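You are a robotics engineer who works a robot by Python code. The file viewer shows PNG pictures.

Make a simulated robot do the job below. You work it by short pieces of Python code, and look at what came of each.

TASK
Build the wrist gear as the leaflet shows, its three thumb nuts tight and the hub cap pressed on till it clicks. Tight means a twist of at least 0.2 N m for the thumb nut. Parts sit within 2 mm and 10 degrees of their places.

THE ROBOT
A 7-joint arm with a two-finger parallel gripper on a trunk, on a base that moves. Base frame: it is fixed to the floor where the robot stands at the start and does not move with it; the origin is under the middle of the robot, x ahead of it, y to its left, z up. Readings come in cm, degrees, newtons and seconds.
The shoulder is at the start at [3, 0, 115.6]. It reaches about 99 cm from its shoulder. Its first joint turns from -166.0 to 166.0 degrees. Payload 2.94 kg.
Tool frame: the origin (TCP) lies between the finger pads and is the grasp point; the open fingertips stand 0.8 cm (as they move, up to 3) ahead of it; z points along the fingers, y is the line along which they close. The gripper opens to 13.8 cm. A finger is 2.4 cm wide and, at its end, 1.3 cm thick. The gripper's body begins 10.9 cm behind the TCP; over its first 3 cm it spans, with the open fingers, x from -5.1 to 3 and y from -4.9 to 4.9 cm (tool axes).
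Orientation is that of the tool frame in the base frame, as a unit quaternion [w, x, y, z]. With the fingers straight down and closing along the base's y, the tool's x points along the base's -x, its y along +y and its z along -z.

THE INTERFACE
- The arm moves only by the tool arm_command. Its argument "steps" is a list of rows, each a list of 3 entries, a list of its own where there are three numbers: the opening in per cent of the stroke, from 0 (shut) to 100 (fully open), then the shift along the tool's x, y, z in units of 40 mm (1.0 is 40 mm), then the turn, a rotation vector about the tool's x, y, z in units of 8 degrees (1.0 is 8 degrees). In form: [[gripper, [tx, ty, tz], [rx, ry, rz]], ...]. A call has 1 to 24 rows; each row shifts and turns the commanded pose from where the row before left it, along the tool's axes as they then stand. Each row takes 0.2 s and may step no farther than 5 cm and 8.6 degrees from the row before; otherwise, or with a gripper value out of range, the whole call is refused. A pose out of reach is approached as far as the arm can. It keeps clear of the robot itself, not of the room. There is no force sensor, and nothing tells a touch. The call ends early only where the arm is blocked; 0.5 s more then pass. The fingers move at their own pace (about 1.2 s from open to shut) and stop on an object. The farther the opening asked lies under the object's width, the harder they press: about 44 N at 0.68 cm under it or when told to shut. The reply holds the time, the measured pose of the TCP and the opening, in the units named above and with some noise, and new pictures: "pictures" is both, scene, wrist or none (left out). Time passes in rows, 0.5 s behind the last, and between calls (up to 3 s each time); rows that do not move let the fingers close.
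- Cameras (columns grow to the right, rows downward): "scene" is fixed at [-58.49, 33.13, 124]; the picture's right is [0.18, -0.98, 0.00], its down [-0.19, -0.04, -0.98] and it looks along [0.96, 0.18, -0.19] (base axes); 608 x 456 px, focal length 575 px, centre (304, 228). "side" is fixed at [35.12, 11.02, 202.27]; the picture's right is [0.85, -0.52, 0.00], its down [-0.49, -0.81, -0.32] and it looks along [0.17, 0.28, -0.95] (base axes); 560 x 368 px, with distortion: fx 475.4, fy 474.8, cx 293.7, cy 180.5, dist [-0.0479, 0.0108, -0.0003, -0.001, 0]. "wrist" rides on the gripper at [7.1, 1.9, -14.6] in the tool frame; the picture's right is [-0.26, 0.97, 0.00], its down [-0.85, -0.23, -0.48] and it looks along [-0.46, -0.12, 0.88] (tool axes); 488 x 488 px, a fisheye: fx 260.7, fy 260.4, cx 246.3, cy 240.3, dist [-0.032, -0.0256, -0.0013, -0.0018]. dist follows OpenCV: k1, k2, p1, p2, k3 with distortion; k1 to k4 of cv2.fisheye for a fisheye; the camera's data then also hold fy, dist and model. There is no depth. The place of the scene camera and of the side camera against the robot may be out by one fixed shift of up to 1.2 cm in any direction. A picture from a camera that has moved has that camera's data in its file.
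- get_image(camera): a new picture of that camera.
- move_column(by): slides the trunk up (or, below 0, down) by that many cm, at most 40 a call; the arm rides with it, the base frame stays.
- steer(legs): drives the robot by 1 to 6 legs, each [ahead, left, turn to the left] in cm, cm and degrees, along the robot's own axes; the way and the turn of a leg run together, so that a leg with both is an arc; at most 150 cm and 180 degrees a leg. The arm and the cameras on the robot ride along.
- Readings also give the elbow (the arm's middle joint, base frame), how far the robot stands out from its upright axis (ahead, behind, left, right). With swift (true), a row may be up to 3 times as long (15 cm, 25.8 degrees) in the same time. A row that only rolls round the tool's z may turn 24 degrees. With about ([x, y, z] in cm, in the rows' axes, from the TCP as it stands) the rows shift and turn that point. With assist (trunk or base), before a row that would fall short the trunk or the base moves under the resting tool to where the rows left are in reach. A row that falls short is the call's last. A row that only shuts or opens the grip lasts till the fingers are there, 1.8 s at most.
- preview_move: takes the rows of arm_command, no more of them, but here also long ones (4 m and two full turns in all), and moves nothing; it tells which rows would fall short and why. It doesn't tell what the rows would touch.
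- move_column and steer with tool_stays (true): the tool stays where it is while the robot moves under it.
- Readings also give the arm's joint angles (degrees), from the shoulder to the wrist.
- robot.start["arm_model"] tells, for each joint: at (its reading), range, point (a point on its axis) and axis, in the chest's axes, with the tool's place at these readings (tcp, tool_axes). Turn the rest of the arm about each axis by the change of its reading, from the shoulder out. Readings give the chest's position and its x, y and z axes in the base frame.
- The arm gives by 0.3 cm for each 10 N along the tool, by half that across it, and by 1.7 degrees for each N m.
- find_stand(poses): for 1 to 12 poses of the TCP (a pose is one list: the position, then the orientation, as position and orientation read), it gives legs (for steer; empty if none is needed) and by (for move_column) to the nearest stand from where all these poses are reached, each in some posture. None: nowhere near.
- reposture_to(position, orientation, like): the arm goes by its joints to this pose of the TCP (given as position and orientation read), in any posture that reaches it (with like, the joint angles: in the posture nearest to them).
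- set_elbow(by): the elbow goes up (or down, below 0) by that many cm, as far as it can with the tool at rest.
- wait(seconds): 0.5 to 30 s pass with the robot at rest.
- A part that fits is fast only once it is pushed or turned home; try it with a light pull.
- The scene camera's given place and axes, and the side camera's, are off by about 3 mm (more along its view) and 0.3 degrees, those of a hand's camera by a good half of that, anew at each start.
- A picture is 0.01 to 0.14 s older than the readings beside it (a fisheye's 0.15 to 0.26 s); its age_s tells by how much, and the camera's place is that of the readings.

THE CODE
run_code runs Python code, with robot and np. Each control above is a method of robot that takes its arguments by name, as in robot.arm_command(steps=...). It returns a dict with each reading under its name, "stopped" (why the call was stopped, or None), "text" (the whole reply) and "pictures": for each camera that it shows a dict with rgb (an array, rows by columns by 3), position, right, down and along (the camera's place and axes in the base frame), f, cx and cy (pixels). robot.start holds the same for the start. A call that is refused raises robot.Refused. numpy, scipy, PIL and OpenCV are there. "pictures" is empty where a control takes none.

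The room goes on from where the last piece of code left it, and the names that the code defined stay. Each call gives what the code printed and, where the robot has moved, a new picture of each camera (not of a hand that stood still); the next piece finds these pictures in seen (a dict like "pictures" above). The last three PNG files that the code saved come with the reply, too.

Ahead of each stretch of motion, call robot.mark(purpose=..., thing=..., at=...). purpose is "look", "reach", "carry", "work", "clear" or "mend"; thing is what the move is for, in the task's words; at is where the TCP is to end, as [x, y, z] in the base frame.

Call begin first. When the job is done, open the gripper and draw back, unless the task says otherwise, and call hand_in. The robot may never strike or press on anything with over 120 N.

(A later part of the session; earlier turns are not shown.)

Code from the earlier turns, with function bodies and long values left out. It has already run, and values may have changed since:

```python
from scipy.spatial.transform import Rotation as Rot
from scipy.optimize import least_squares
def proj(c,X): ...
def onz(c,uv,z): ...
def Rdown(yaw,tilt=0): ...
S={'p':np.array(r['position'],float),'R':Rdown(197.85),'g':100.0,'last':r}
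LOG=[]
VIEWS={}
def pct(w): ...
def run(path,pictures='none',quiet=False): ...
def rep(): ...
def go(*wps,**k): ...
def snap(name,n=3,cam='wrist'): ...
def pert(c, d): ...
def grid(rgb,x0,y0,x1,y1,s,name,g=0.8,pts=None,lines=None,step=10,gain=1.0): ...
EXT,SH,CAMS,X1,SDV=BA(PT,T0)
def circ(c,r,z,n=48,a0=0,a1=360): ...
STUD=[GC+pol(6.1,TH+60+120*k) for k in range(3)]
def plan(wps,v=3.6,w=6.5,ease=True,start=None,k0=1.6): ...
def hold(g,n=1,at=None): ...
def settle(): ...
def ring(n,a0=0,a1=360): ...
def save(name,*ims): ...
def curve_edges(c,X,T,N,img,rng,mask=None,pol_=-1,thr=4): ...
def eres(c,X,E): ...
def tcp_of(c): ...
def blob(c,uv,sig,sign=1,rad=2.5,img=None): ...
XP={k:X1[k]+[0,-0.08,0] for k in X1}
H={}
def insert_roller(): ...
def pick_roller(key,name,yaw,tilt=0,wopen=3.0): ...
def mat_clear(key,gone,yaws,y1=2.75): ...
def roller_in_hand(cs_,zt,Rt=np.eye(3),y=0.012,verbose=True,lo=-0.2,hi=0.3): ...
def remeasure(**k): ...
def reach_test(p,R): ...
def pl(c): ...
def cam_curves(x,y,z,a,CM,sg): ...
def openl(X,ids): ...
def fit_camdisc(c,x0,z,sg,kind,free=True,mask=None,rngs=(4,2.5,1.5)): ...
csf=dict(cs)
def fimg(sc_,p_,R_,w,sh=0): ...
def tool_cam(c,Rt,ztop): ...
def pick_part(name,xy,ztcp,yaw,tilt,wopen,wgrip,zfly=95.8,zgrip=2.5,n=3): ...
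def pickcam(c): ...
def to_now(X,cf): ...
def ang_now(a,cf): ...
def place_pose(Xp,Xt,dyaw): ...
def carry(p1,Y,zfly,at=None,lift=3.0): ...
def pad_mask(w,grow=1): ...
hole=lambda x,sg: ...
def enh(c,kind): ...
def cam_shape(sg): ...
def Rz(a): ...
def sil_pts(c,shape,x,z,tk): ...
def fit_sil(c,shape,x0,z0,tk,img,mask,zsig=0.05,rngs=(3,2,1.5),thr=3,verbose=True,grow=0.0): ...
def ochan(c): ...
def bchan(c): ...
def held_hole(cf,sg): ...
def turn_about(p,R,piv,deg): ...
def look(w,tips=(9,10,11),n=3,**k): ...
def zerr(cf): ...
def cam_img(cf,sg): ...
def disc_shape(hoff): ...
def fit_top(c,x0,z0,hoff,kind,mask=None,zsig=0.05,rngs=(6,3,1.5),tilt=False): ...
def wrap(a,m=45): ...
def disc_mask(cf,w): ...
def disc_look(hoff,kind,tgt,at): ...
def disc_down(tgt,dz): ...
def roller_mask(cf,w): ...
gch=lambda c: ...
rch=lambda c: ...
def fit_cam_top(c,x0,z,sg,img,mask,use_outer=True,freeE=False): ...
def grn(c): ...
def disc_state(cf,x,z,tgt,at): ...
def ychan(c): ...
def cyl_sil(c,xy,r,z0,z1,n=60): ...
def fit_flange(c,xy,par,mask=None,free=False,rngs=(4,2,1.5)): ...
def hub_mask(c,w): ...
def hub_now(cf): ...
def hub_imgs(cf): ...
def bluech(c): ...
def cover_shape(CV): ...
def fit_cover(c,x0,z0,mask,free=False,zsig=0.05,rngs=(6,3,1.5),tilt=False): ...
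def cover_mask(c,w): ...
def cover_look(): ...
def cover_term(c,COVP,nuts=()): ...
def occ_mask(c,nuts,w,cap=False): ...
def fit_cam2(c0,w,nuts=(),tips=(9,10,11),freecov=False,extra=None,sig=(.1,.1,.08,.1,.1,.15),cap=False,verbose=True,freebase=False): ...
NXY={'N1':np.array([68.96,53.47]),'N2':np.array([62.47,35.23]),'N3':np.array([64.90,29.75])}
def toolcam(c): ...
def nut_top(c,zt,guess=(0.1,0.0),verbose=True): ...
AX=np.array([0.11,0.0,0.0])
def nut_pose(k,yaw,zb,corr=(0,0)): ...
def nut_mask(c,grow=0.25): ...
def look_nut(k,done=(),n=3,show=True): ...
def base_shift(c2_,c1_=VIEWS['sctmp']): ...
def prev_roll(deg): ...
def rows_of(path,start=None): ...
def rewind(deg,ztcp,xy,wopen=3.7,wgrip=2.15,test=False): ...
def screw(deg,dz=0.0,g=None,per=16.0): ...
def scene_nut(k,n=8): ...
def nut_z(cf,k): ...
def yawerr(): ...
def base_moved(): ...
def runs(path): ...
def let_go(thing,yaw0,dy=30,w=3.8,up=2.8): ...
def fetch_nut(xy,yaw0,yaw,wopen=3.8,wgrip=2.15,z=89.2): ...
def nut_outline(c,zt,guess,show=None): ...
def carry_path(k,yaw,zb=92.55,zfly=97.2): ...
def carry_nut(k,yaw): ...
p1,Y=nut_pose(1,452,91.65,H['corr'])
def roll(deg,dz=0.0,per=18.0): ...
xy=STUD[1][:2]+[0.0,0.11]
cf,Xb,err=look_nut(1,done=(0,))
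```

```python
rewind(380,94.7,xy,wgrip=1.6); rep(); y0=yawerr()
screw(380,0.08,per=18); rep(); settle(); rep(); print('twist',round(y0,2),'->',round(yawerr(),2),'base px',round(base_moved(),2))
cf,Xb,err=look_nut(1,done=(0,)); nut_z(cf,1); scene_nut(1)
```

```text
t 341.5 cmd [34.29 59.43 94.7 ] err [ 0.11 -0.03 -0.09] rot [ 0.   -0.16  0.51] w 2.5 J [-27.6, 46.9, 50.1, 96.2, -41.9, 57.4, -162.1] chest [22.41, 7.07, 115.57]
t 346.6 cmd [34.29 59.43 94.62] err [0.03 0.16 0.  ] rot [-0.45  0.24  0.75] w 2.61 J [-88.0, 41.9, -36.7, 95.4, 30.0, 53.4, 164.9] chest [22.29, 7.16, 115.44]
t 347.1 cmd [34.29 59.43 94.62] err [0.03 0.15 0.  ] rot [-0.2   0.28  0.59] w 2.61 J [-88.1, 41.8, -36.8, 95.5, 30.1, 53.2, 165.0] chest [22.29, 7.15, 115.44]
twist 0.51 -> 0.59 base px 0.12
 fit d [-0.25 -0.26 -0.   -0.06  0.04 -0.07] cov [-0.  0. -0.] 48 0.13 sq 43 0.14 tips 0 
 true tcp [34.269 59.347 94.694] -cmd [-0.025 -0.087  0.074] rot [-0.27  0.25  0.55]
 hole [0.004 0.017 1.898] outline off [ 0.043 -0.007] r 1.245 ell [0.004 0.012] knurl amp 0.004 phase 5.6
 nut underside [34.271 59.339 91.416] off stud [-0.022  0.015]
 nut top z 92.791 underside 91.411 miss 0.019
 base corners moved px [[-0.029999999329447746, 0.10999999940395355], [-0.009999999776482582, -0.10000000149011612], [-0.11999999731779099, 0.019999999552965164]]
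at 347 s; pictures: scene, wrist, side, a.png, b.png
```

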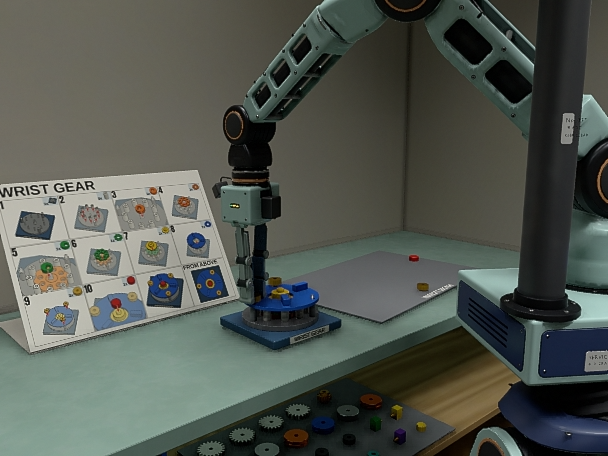

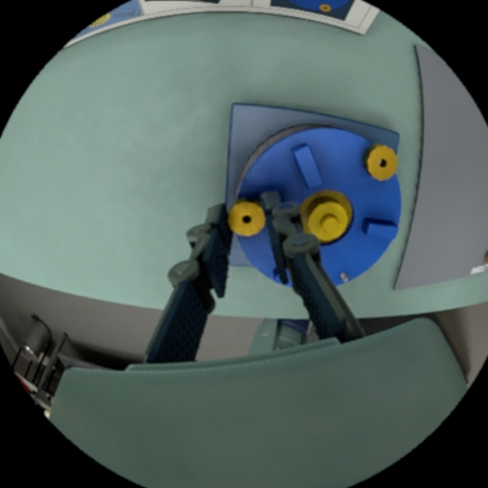

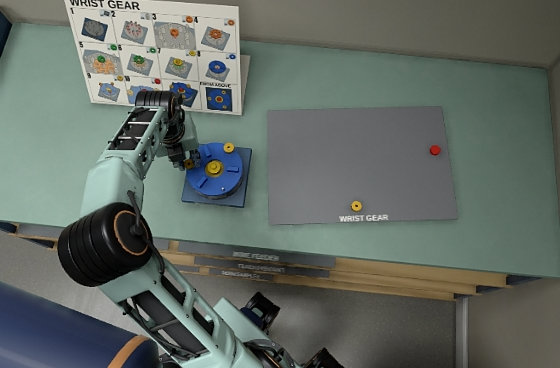

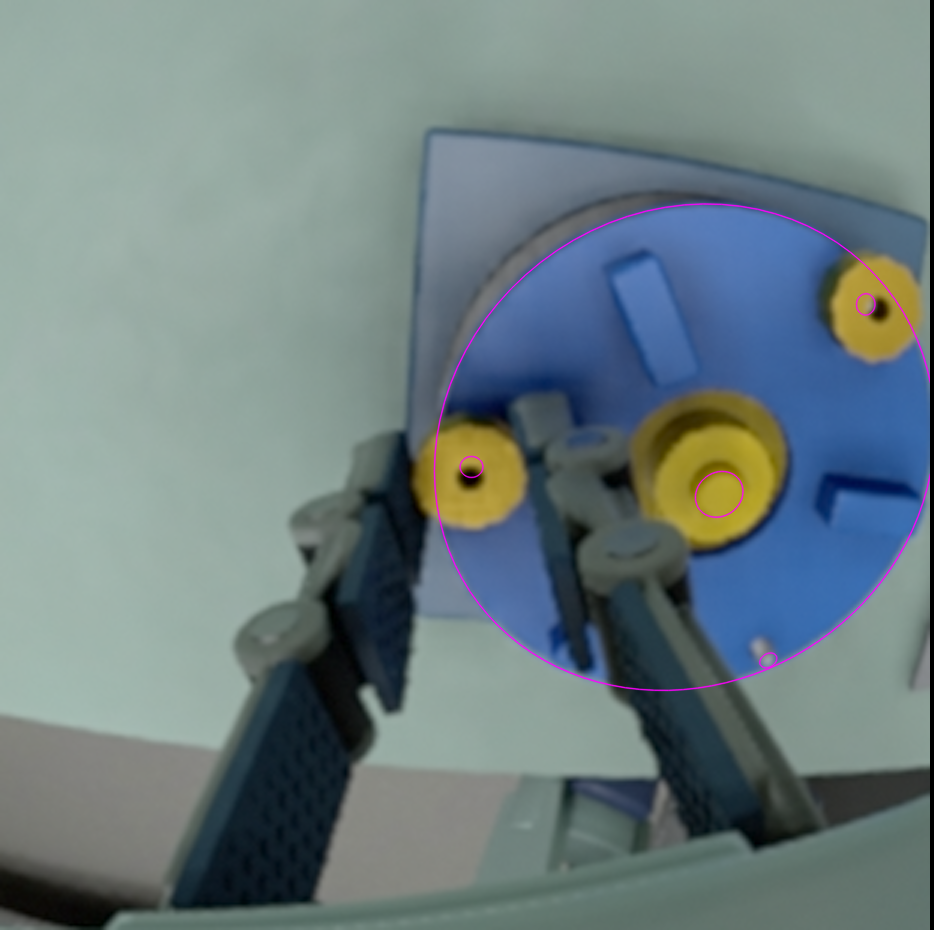

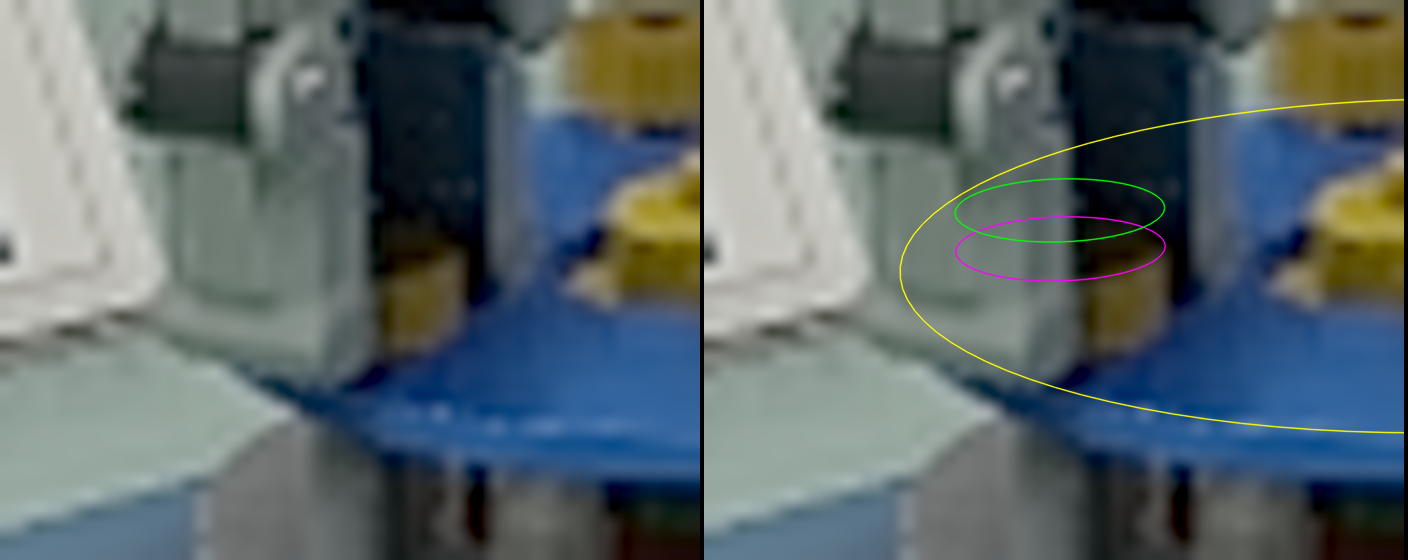

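```python
cp=pert(H['pick'],EXT); uv=proj(cp,np.r_[NXY['N3'],87.3])[0]; q,v=blob(cp,uv,2.2,sign=-1,rad=5,img=cp['rgb'][...,1].astype(np.float32)); print('N3 seen',onz(cp,q,87.3) if q is not None else None, tcp_of(cp)[0])
y0=yawerr()
robot.mark(purpose='clear',thing='thumb nut',at=[float(v) for v in S['p']+[0,0,2.8]])
run(hold(pct(3.8)),quiet=True); print('spring back',round(y0,2),'->',round(yawerr(),2))
yw=H['yawp']+30; runs(plan([(S['p']+[0,0,2.8],Rdown(yw,0),S['g'],1.4)],w=13)); rep()
c=fetch_nut(NXY['N3']+[-0.02,-0.03],yw,245)
v,E_,uv=nut_outline(c,H['zt'],(0.15,0))
save('a.png',grid(c['rgb'],217,185,277,245,12,None,g=0.6,pts=E_[1],lines=[proj(toolcam(c),circ(v,0.27,H['zt'])),proj(toolcam(c),circ(v,1.29,H['zt']))]))
scene_nut(1)
```

```text
N3 seen [[64.78326255 29.82493351 87.3       ]] [62.68374205 35.56018202 89.22304337]
spring back 0.59 -> 0.59
t 349.0 cmd [34.29 59.43 97.42] err [0.12 0.06 0.12] rot [-0.16 -0.02  0.59] w 3.74 J [-84.7, 37.1, -31.2, 95.0, 22.5, 54.5, 140.5] chest [22.29, 7.14, 115.44]
t 353.5 cmd [64.88 29.72 89.2 ] err [ 0.31  0.24 -0.04] rot [0.04 0.16 0.76] w 2.6 J [-14.3, 34.3, -4.2, 111.5, 4.5, 34.5, -40.7] chest [22.29, 7.14, 115.4]
 hole [0.361 0.146 1.916] outline off [-0.029 -0.084] r 1.283 ell [0.063 0.053] knurl amp 0.008 phase -10.1
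 outline [ 0.21  -0.019  1.211] 44 0.51
 base corners moved px [[-0.009999999776482582, 0.009999999776482582], [-0.05999999865889549, 0.0], [-0.07999999821186066, 0.03999999910593033]]
at 354 s; pictures: scene, wrist, side, a.png, b.png
```

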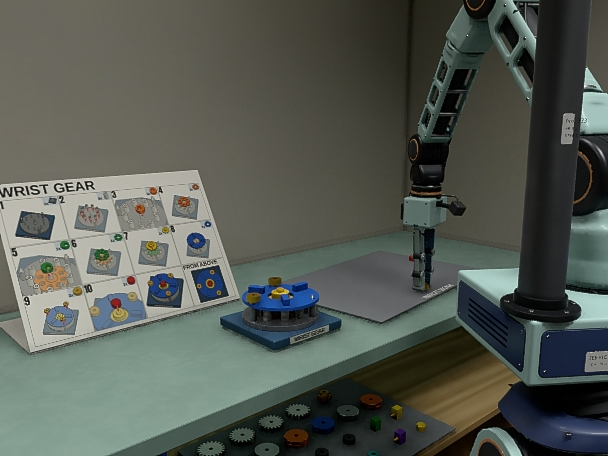

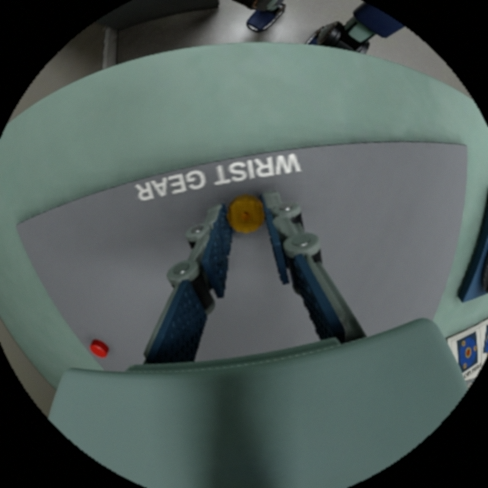

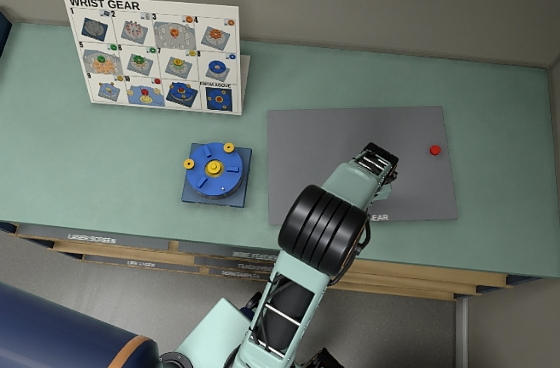

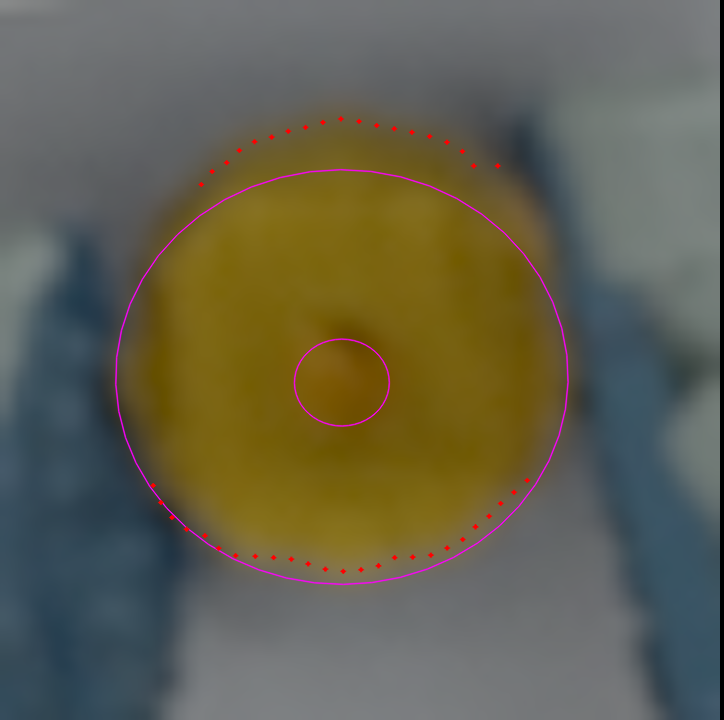

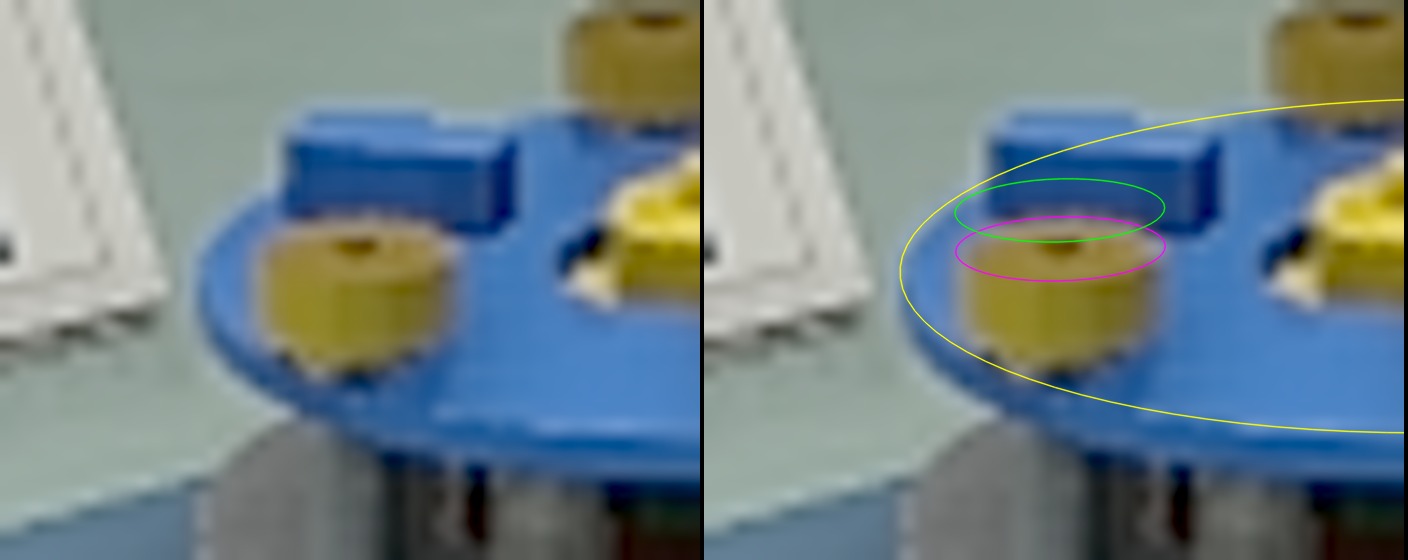

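```python
H['h']=np.array([0.24,0.0,H['zt']]); H['k']=2; H['corr']=np.array([-0.02,0.06])
print(robot.preview_move(steps=rows_of(carry_path(2,444)))['text'])
carry_nut(2,444)
cf,Xb,err=look_nut(2,done=(0,1))
```

```text
every row is in reach
t 358.0 cmd [38.31 49.56 95.85] err [ 0.06  0.01 -0.01] rot [0.1  0.4  0.25] w 2.6 J [-14.9, 33.0, 48.9, 114.3, -33.2, 47.7, -163.9] chest [22.19, 7.21, 115.46]
 fit d [-0.13 -0.16 -0.16 -0.05 -0.01 -0.06] cov [ 0.001 -0.001  0.   ] 74 0.18 sq 30 0.15 tips 0 
 true tcp [38.291 49.373 95.897] -cmd [-0.018 -0.183  0.051] rot [-0.02  0.39  0.31]
 hole [0.221 0.027 1.916] outline off [0.023 0.015] r 1.246 ell [0.021 0.012] knurl amp 0.005 phase 9.9
 nut underside [38.314 49.597 92.601] off stud [-0.029 -0.028]
at 358 s; pictures: scene, wrist, side, a.png
```

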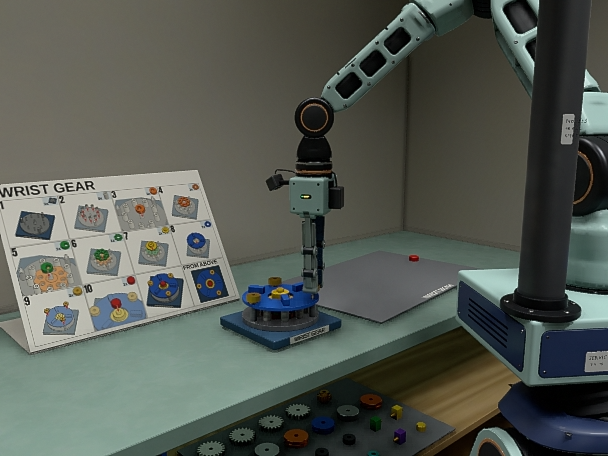

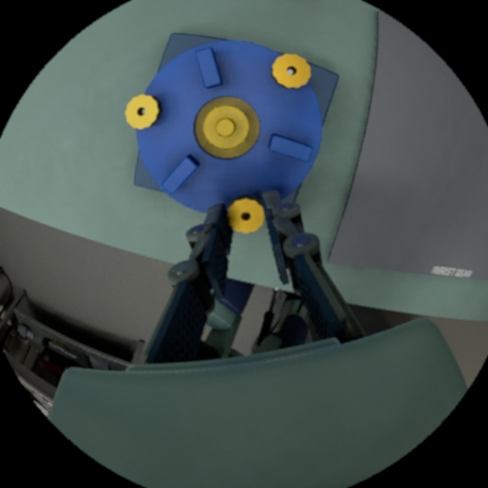

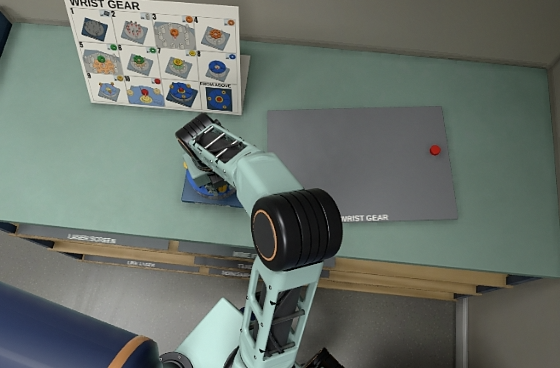

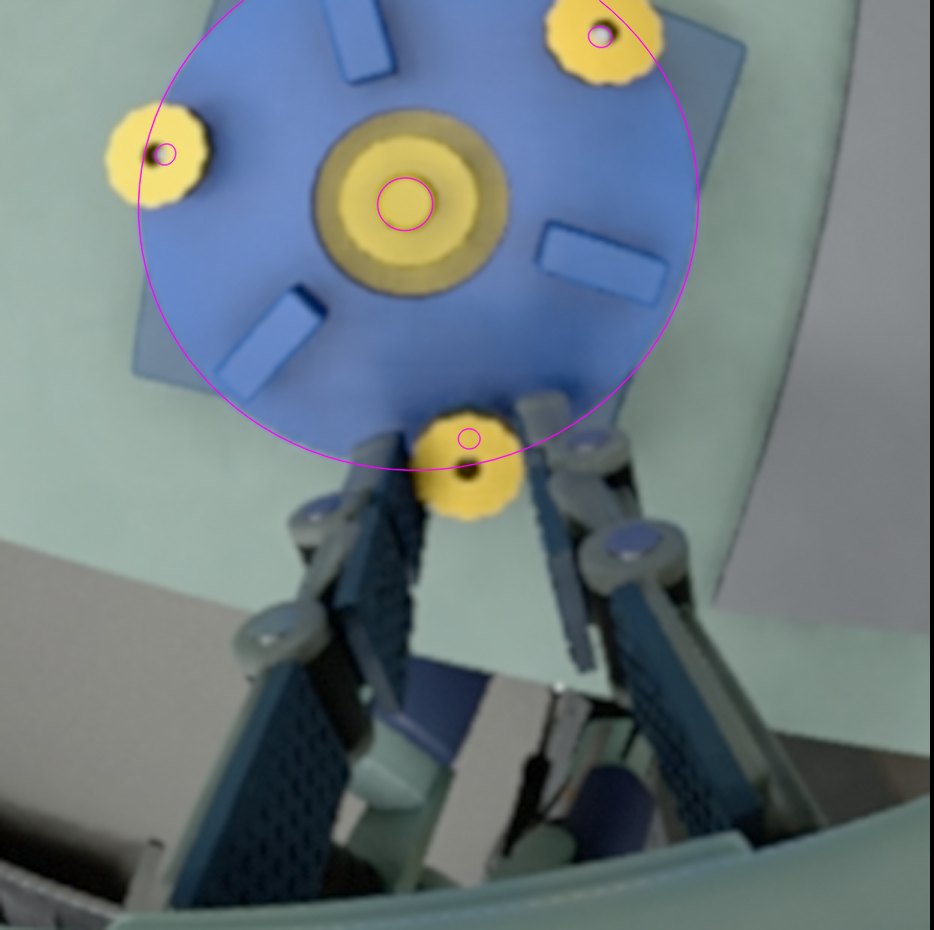

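```python
H['corr']=H['corr']-0.85*err
p1,Y=nut_pose(2,444,91.65,H['corr'])
go((p1,Y,S['g'],0.3),quiet=True); settle(); rep()
cf,Xb,err=look_nut(2,done=(0,1)); nut_z(cf,2)
```

```text
t 359.8 cmd [38.33 49.58 94.95] err [0.13 0.04 0.17] rot [-0.07  0.25  0.16] w 2.6 J [-15.7, 34.0, 48.0, 114.4, -34.2, 47.0, -163.1] chest [22.19, 7.18, 115.46]
 fit d [-0.12 -0.06 -0.18 -0.01  0.01  0.01] cov [ 0. -0.  0.] 71 0.18 sq 29 0.12 tips 0 
 true tcp [38.316 49.413 95.127] -cmd [-0.018 -0.166  0.181] rot [-0.15  0.3   0.23]
 hole [0.218 0.022 1.916] outline off [0.022 0.012] r 1.247 ell [0.023 0.01 ] knurl amp 0.005 phase 14.6
 nut underside [38.34  49.628 91.83 ] off stud [-0.002  0.003]
 nut top z 93.206 underside 91.826 miss 0.008
at 360 s; pictures: scene, wrist, side, a.png
```

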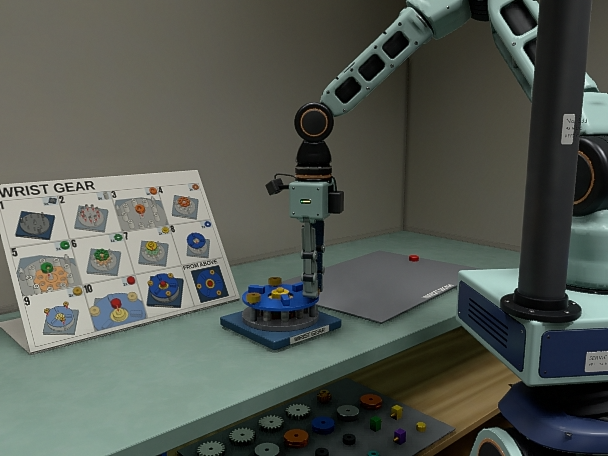

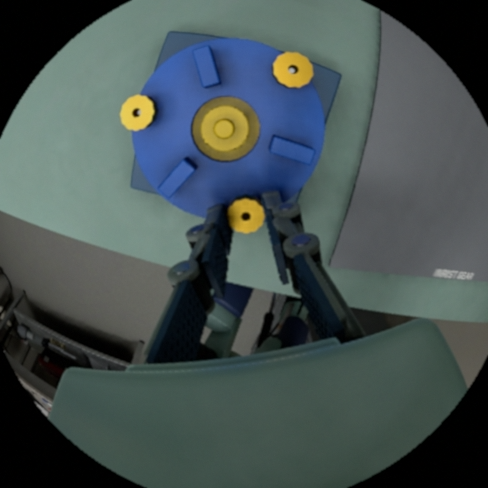

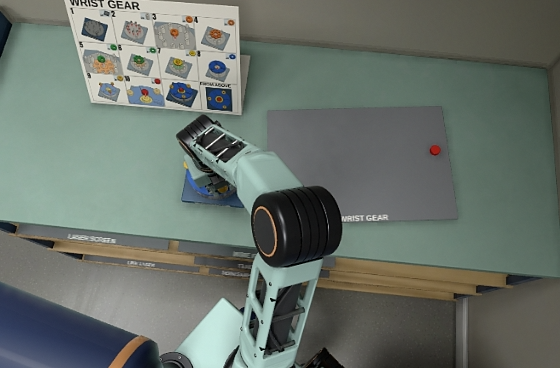

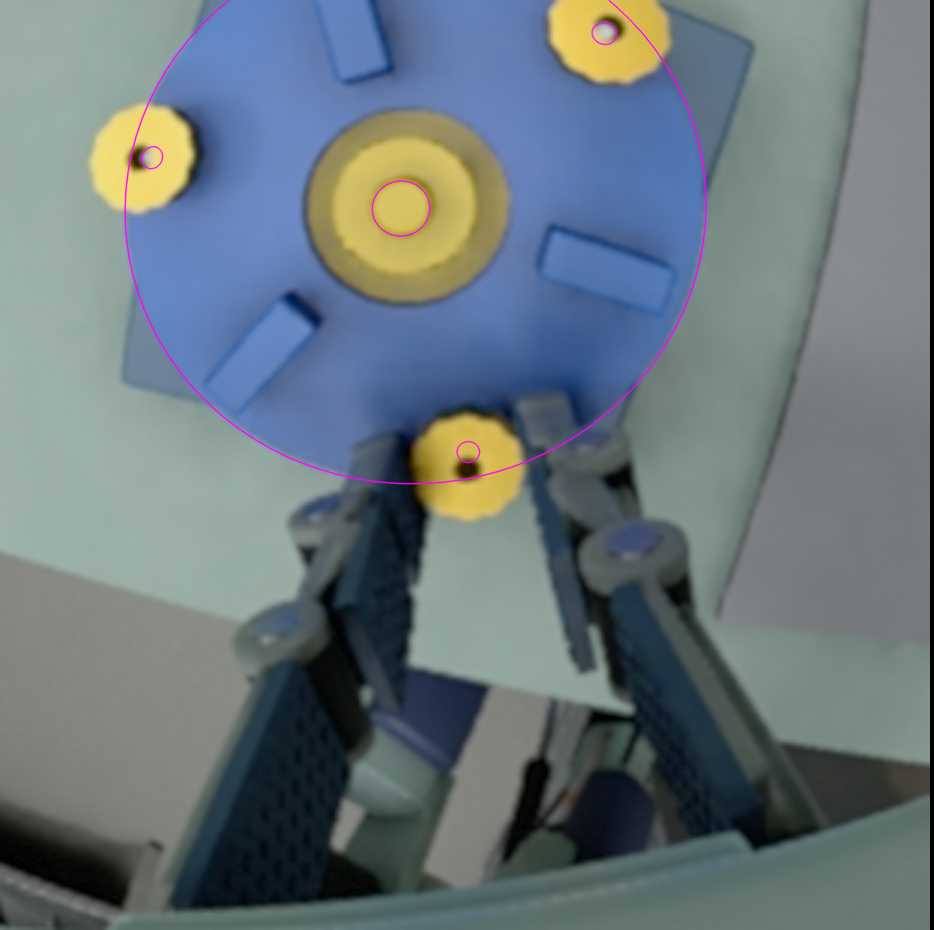

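```python
H['h']=np.array([0.22,0.02,H['zt']])
print(prev_roll(380))
robot.mark(purpose='work',thing='thumb nut',at=[float(v) for v in np.r_[STUD[2][:2],94.65]])
roll(380,0.1); rep(); settle()
cf,Xb,err=look_nut(2,done=(0,1)); z1=nut_z(cf,2); print(base_moved())
xy=STUD[2][:2]+[0.03,0.09]
if z1<91.78 and np.linalg.norm(err)<0.1 and 'every row' in rewind(380,94.85,xy,test=True):
    for z in (94.85,94.76):
        rewind(380,z,xy); rep(); screw(380,0.12,per=18); rep()
    settle()
    cf,Xb,err=look_nut(2,done=(0,1)); nut_z(cf,2); print(base_moved(),H['turned'])
```

```text
every row is in reach
t 364.8 cmd [38.3  49.6  94.85] err [0.22 0.06 0.16] rot [0.07 0.32 0.27] w 2.6 J [-87.1, 31.1, -40.1, 114.6, 28.8, 44.5, 163.5] chest [22.25, 7.1, 115.62]
 fit d [-0.19 -0.16  0.01 -0.08 -0.02 -0.11] cov [ 0.002 -0.001  0.   ] 81 0.2 sq 35 0.16 tips 0 
 true tcp [38.241 49.434 94.987] -cmd [-0.058 -0.162  0.141] rot [-0.05  0.2   0.38]
 hole [0.197 0.007 1.916] outline off [0.036 0.001] r 1.249 ell [-0.015  0.006] knurl amp 0.002 phase 14.5
 nut underside [38.32  49.615 91.691] off stud [-0.023 -0.01 ]
 nut top z 93.129 underside 91.749 miss 0.001
0.037387293
t 370.7 cmd [38.37 49.71 94.85] err [ 0.04  0.01 -0.04] rot [0.09 0.08 0.41] w 2.58 J [-15.3, 34.7, 48.9, 114.3, -35.8, 47.0, -161.9] chest [22.34, 7.19, 115.52]
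t 375.7 cmd [38.37 49.71 94.73] err [ 0.09  0.09 -0.03] rot [-0.02  0.26  0.42] w 2.54 J [-86.8, 31.5, -39.7, 114.2, 28.8, 44.5, 163.5] chest [22.33, 7.18, 115.57]
t 381.0 cmd [38.37 49.71 94.76] err [ 0.07  0.14 -0.05] rot [-0.07  0.25  0.57] w 2.61 J [-15.5, 35.0, 48.6, 114.1, -35.7, 47.0, -162.2] chest [22.31, 7.2, 115.56]
t 386.0 cmd [38.37 49.71 94.64] err [ 0.16  0.02 -0.08] rot [-0.08  0.35  0.27] w 2.55 J [-86.9, 31.8, -40.1, 114.1, 29.3, 44.6, 163.1] chest [22.34, 7.22, 115.55]
 fit d [-0.29 -0.06 -0.07 -0.09 -0.06 -0.09] cov [ 0.003 -0.002  0.001] 82 0.21 sq 34 0.19 tips 0 
 true tcp [38.355 49.662 94.673] -cmd [-0.018 -0.053  0.033] rot [-0.12  0.28  0.32]
 hole [-0.095 -0.006  1.916] outline off [ 0.039 -0.001] r 1.267 ell [-0.013  0.008] knurl amp 0.005 phase -3.9
 nut underside [38.292 49.581 91.378] off stud [-0.051 -0.044]
 nut top z 92.904 underside 91.524 miss 0.0
0.03558788 1140
at 386 s; pictures: scene, wrist, side, a.png
```

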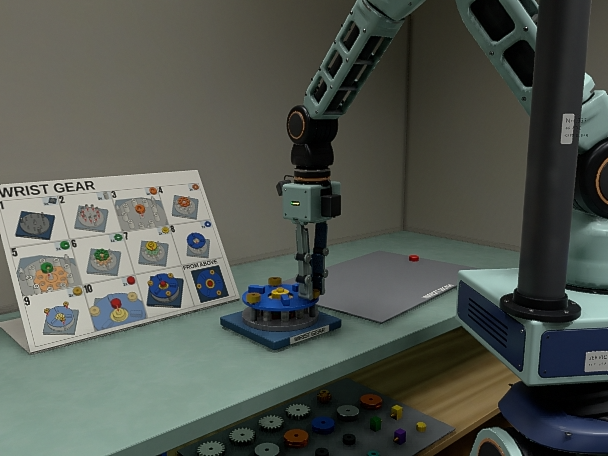

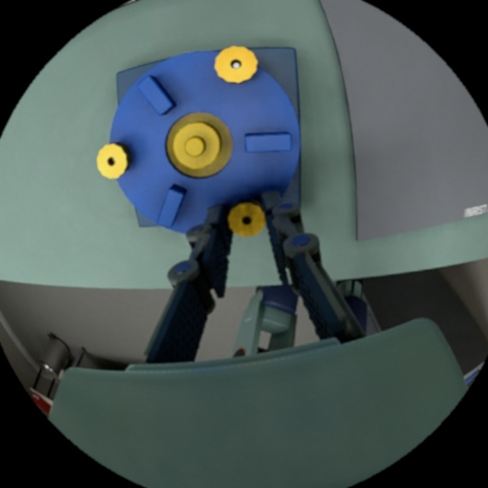

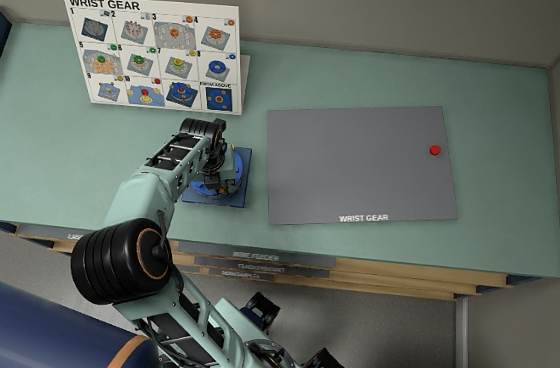

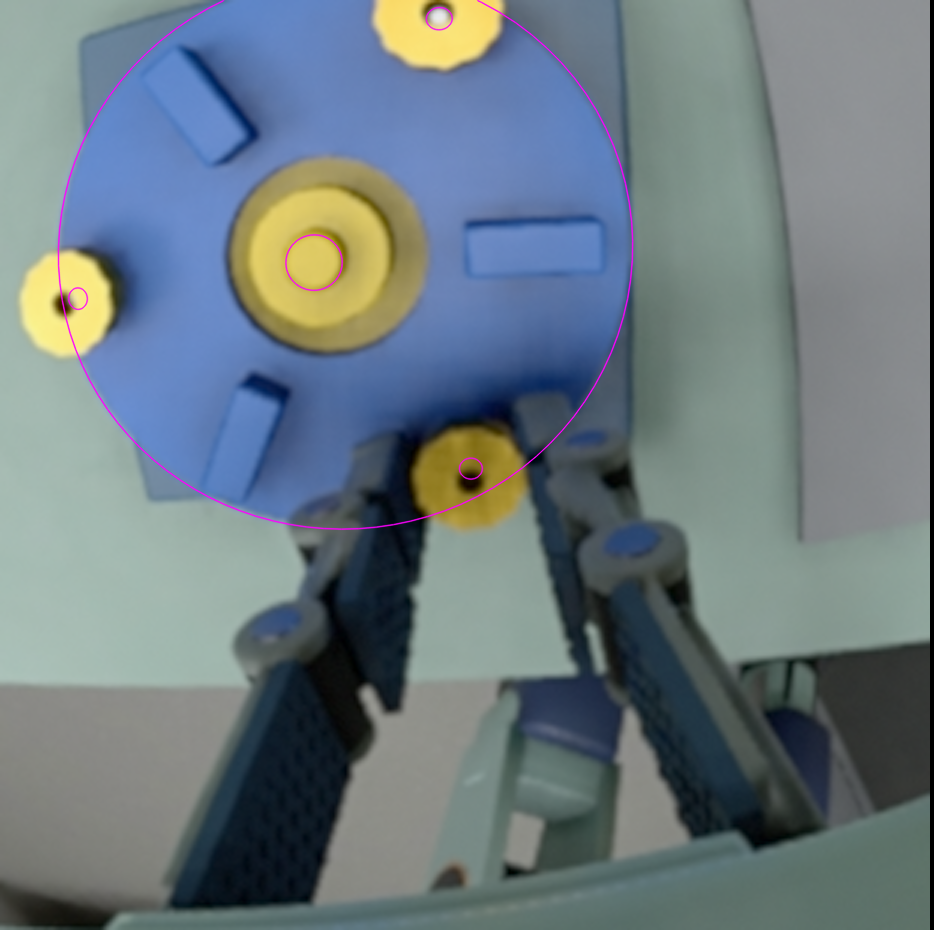

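```python
rewind(380,94.72,xy,wgrip=1.6); rep(); y0=yawerr()
screw(344,0.08,per=18); rep(); print(' turned',H['turned'],'twist',round(y0,2),'->',round(yawerr(),2),'w',S['last']['gripper_width'])
for i in range(3):
    if yawerr()>y0+0.55: break
    screw(12,0); print(' turned',H['turned'],'twist',round(yawerr(),2),'w',S['last']['gripper_width'],'J7',S['last']['joint angles'][6])
settle(); rep(); print('base px',round(base_moved(),2))
cf,Xb,err=look_nut(2,done=(0,1)); nut_z(cf,2)
```

```text
t 391.6 cmd [38.37 49.71 94.72] err [0.05 0.05 0.11] rot [-0.14  0.33  0.49] w 2.62 J [-15.7, 34.7, 48.2, 114.2, -35.1, 47.0, -162.7] chest [22.39, 7.14, 115.51]
t 396.2 cmd [38.37 49.71 94.64] err [0.03 0.1  0.  ] rot [-0.26  0.22  1.12] w 2.56 J [-81.0, 29.5, -32.4, 114.1, 23.1, 43.0, 131.5] chest [22.37, 7.14, 115.5]
 turned 1484 twist 0.49 -> 1.12 w 2.56
t 396.7 cmd [38.37 49.71 94.64] err [0.03 0.11 0.  ] rot [-0.19  0.31  0.87] w 2.56 J [-81.0, 29.5, -32.4, 114.1, 23.1, 43.0, 131.7] chest [22.38, 7.13, 115.5]
base px 0.04
 fit d [-0.2  -0.17 -0.07 -0.01  0.02 -0.01] cov [0.    0.001 0.   ] 75 0.17 sq 29 0.12 tips 0 
 true tcp [38.363 49.576 94.732] -cmd [-0.009 -0.139  0.092] rot [-0.2   0.36  0.96]
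 hole [0.048 0.029 1.916] outline off [ 0.032 -0.016] r 1.226 ell [ 0.023 -0.009] knurl amp 0.006 phase -4.0
 nut underside [38.357 49.624 91.436] off stud [ 0.014 -0.001]
 nut top z 92.818 underside 91.438 miss 0.029
at 397 s; pictures: scene, wrist, side, a.png
```

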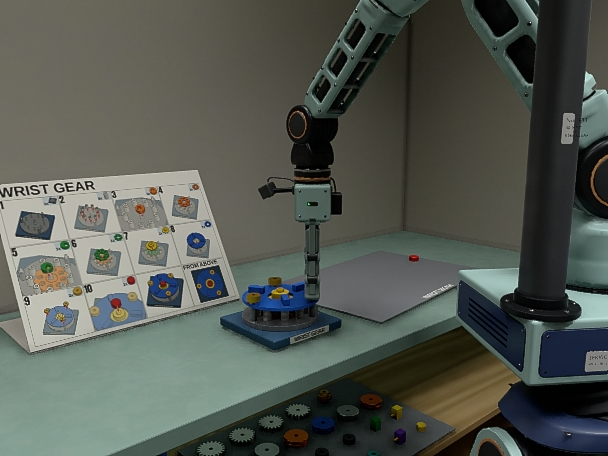

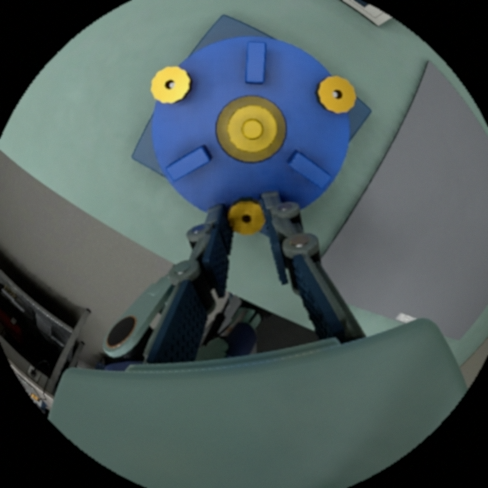

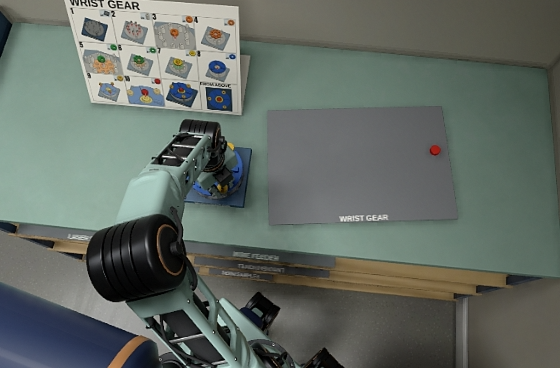

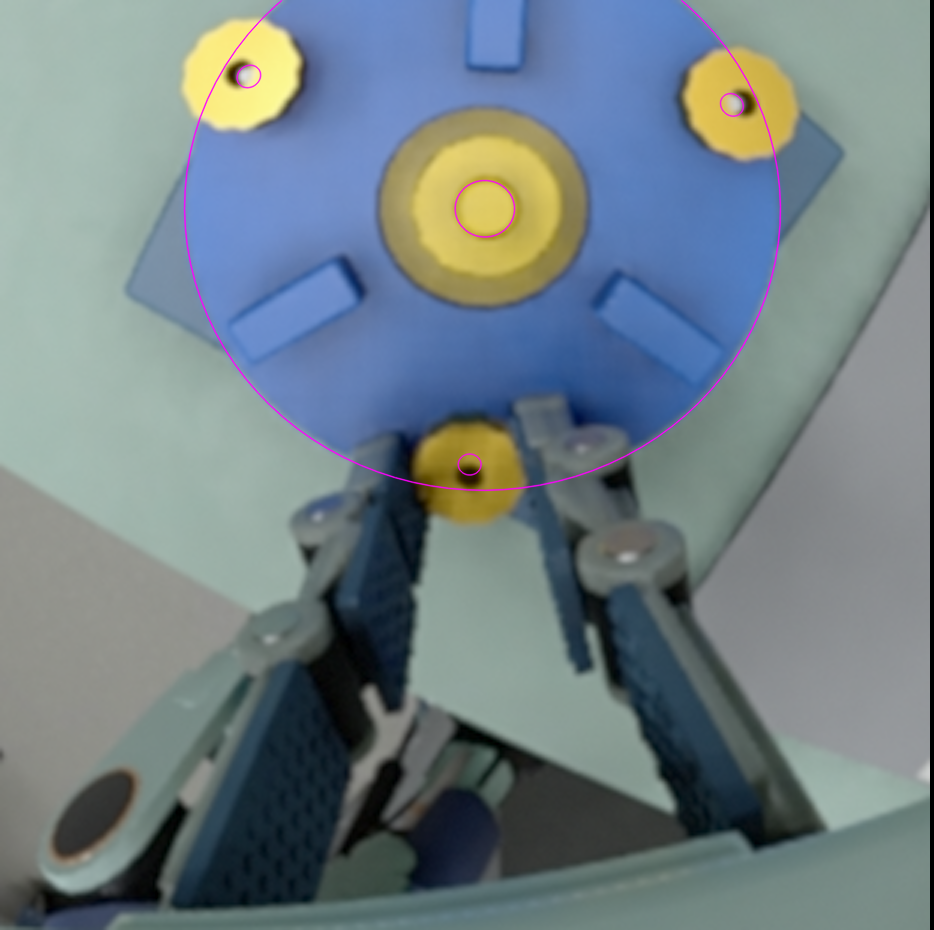

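```python
screw(30,0,per=15); print(' turned',H['turned'],'twist',round(yawerr(),2),'w',S['last']['gripper_width'],'J7',S['last']['joint angles'][6]); y1=yawerr()
robot.mark(purpose='clear',thing='thumb nut',at=[float(v) for v in S['p']+[0,0,2.8]])
run(hold(pct(3.8)),quiet=True); print('spring back',round(y1,2),'->',round(yawerr(),2)); rep()
# the cap, from earlier views
for k in VIEWS:
    v=VIEWS[k]
    if v.get('model')=='fisheye' and 'cmd' in v:
        d=np.linalg.norm(XP['cap']-v['position']); uv=proj(v,XP['cap'])[0]
        if d<30 and np.hypot(*(uv-[246,240]))<230: print(k,round(d,1),uv.round(0))
```

```text
turned 1514 twist 0.78 w 2.5 J7 157.1
spring back 0.78 -> 0.21
t 398.2 cmd [38.37 49.71 94.64] err [ 0.14  0.03 -0.02] rot [0.12 0.23 0.21] w 3.82 J [-86.5, 31.2, -39.3, 114.6, 28.7, 44.0, 157.6] chest [22.4, 7.14, 115.51]
w20 29.1 [155. 334.]
w23 19.6 [171. 215.]
w26 20.4 [278. 252.]
w29 17.0 [115. 148.]
w36 20.5 [ 71. 181.]
w67 21.7 [ 77. 159.]
at 398 s; pictures: scene, wrist, side
```

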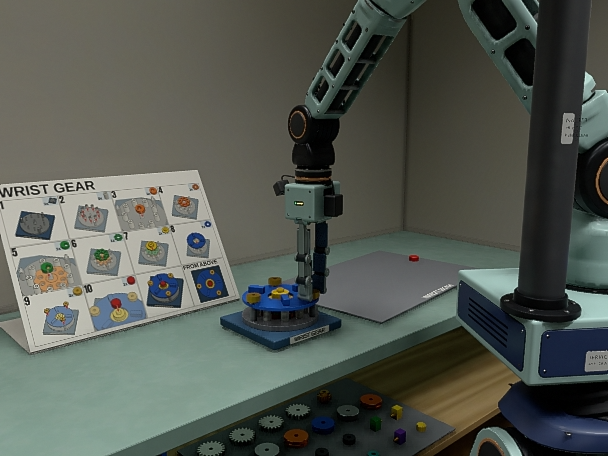

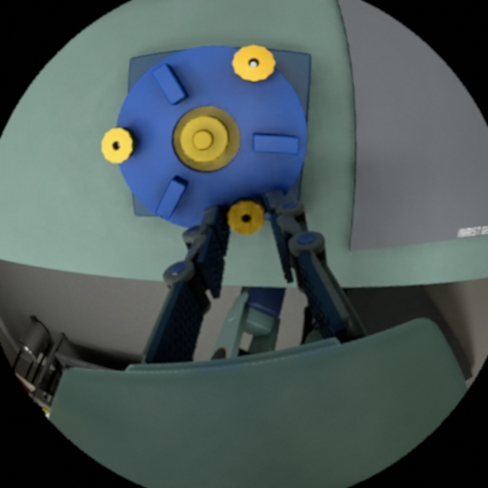

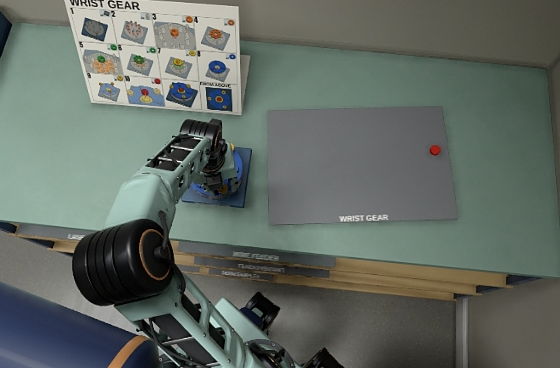

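```python
ims=[]
for k in ('w23','w26','w29','w36','w67'):
    v=pert(VIEWS[k],EXT); uv=proj(v,XP['cap']-[0,0,0.4])[0]
    L=[proj(v,circ(XP['cap'],1.27,86.95)),(proj(v,circ(XP['cap'],1.27,85.92)),(0,255,0))]
    ims.append(np.concatenate([grid(v['rgb'],uv[0]-28,uv[1]-28,uv[0]+28,uv[1]+28,5,None,g=0.6),grid(v['rgb'],uv[0]-28,uv[1]-28,uv[0]+28,uv[1]+28,5,None,g=0.6,lines=L)],0))
save('a.png',*ims)
c2_=snap('sctmp2',10,'scene')
save('b.png',grid(c2_['rgb'],80,260,240,345,8,None,g=0.9),grid(c2_['rgb'],400,245,428,271,10,None,g=0.8))
print(VIEWS['w67']['read']['chest position'],VIEWS['w36']['read']['chest position'],VIEWS['w29']['read']['chest position'])
```

```text
[22.26, 7.16, 115.57] [22.39, 7.26, 115.56] [22.39, 7.21, 115.75]
at 398 s; pictures: a.png, b.png
```

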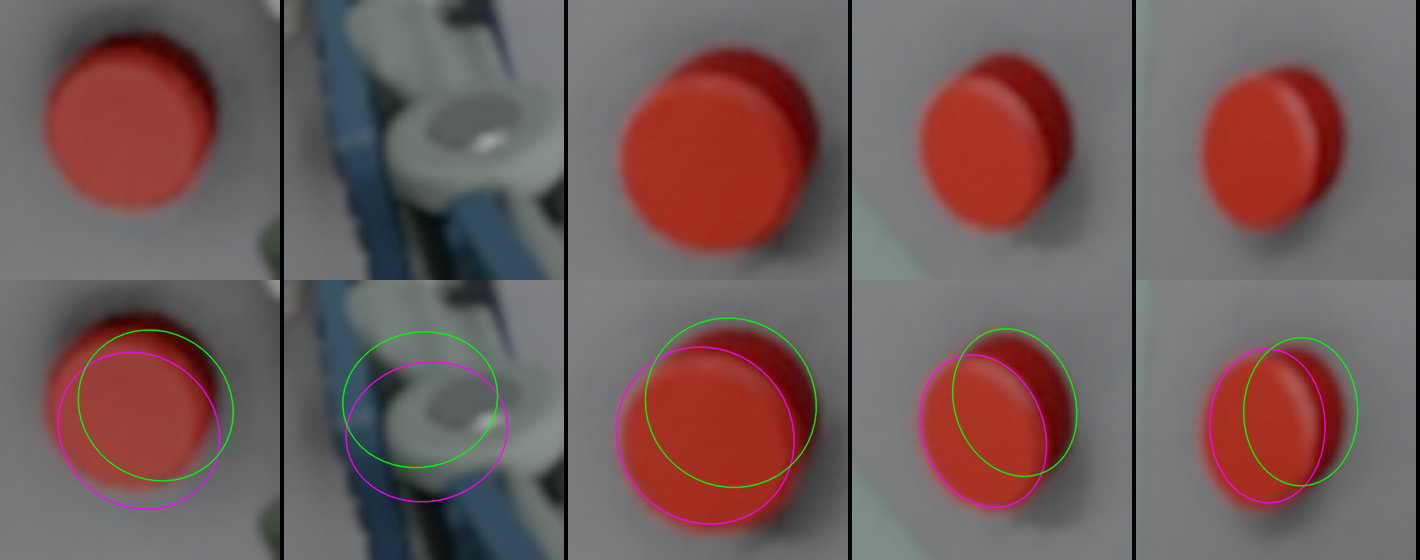

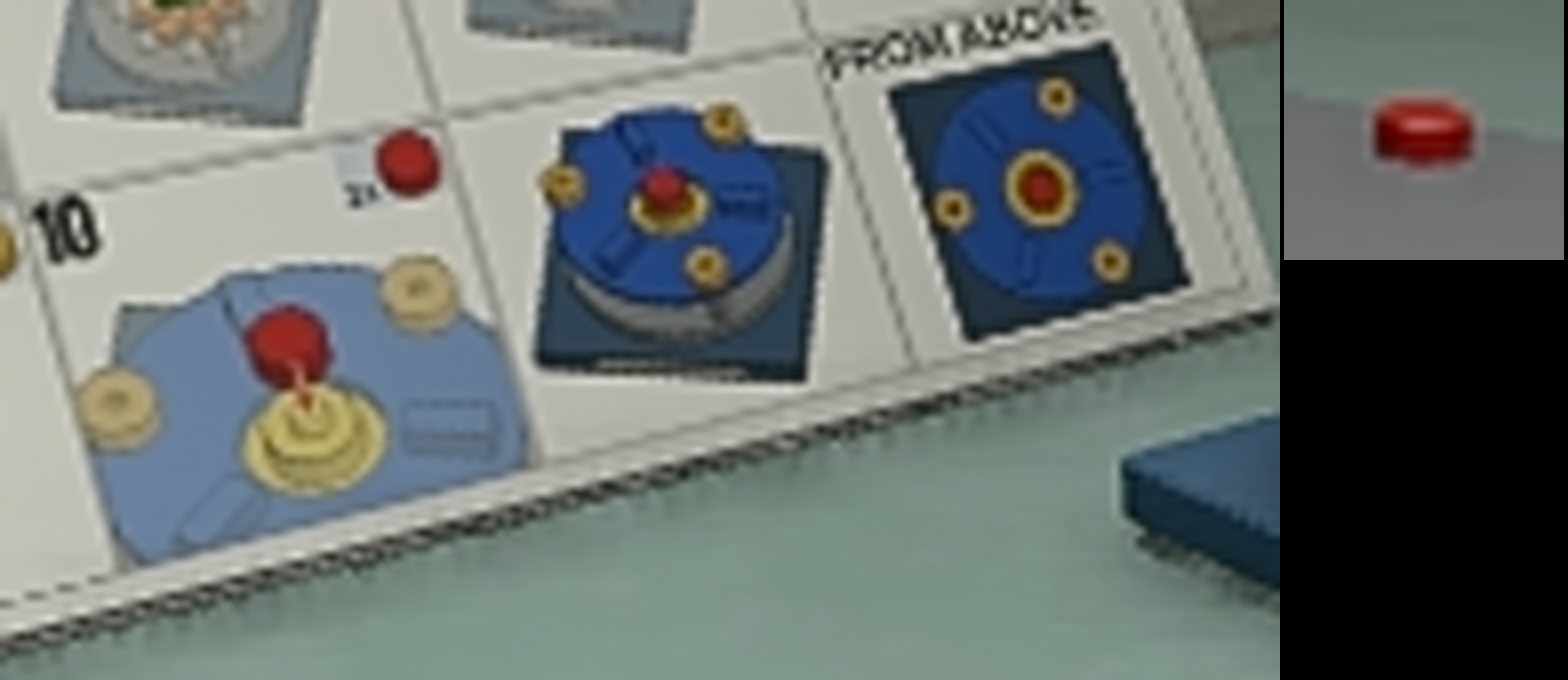

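```python
def redch(c):
    r_,g_,b_=[c['rgb'][...,i].astype(np.float32) for i in range(3)]; return r_-(g_+b_)/2
def cap_sil(c,xy,r,zb,zt,n=60,up=1):
    """outline of a cylinder: the far rim at the top, the near rim at the foot"""
    o,t=ring(n); d=c['position'][:2]-xy; face=(o[:,:2]@d)>r
    return np.c_[xy+r*o[:,:2],np.where(face,zb,zt)],t,o,face
KS=['w23','w29','w36','w67']; CS=[pert(VIEWS[k],EXT) for k in KS]
v=np.r_[1.3,86.85,np.tile(XP['cap'][:2],len(KS))]
for rng in (5,3,2):
    Es=[];F=[]
    for i,c_ in enumerate(CS):
        X,T,N,face=cap_sil(c_,v[2+2*i:4+2*i],v[0],85.92,v[1]); im=redch(c_); im=100*im/(c_['rgb'][...,0]+25.0)
        Es.append(curve_edges(c_,X,T,N,np.minimum(im,40).astype(np.float32) if False else redch(c_),rng,None,thr=5)); F.append((N,face))
    f=lambda v:np.concatenate([eres(c_,np.c_[v[2+2*i:4+2*i]+v[0]*F[i][0][:,:2],np.where(F[i][1],85.92,v[1])],Es[i])/0.3 for i,c_ in enumerate(CS)])
    s=least_squares(f,v,loss='soft_l1'); v=s.x
print(v[:2].round(3),v[2:].reshape(-1,2).round(2),f(v).std()*0.3)
ims=[]
for i,c_ in enumerate(CS):
    uv=proj(c_,XP['cap']-[0,0,0.4])[0]; q=v[2+2*i:4+2*i]
    ims.append(grid(c_['rgb'],uv[0]-28,uv[1]-28,uv[0]+28,uv[1]+28,6,None,g=0.6,lines=[proj(c_,circ(q,v[0],v[1])),(proj(c_,circ(q,v[0],85.92)),(0,255,0))]))
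save('a.png',*ims)
CAPXY=v[2:].reshape(-1,2).mean(0); print(CAPXY)
cs=dict(csf); cs['rgb']=c2_['rgb']; uv=proj(cs,XP['cap'])[0]
save('b.png',grid(cs['rgb'],uv[0]-14,uv[1]-10,uv[0]+14,uv[1]+14,24,None,g=0.8,lines=[proj(cs,circ(CAPXY,v[0],v[1])),(proj(cs,circ(CAPXY,v[0],85.92)),(0,255,0))]))
def cap_path(xy,z,yaw,tilt,yaw0,w=3.9):
    Y=Rdown(yaw,tilt); tcp=np.r_[xy-(Y@[0,0,2.6])[:2],z]; g=pct(w); p0=S['p']; f=lambda t:Rdown(yaw0+t*(yaw-yaw0),tilt*t)
    return plan([(np.r_[p0[:2]*0.3+tcp[:2]*0.7,p0[2]],f(0.75),g,4.3),(np.r_[tcp[:2],z+4.5],Y,g,3.5),(tcp+[0,0,1.5],Y,g,1.6),(tcp,Y,g,0.8)],w=12)
for tilt in (0,-2,-4,-6):
    st=dict(S); S['p']=st['p']+[0,0,2.8]; S['R']=Rdown(100,0); P=cap_path(CAPXY,89.15,200,tilt,100); S.update(st)
    P=[(st['p']+[0,0,2.8],Rdown(100,0),30)]+P
    print(tilt,len(P),robot.preview_move(steps=rows_of(P[:1]+P[2::2]+P[-1:]))['text'])
print(H['yawp'])
```

```text
[ 1.242 87.009] [[91.55 31.64]
 [91.34 31.82]
 [91.29 31.75]
 [91.47 31.78]] 0.5923599133398342
[91.41254536 31.7466291 ]
0 21 every row is in reach
-2 21 every row is in reach
-4 21 every row is in reach
-6 21 every row is in reach
70
at 398 s; pictures: scene, wrist, side, a.png, b.png
```

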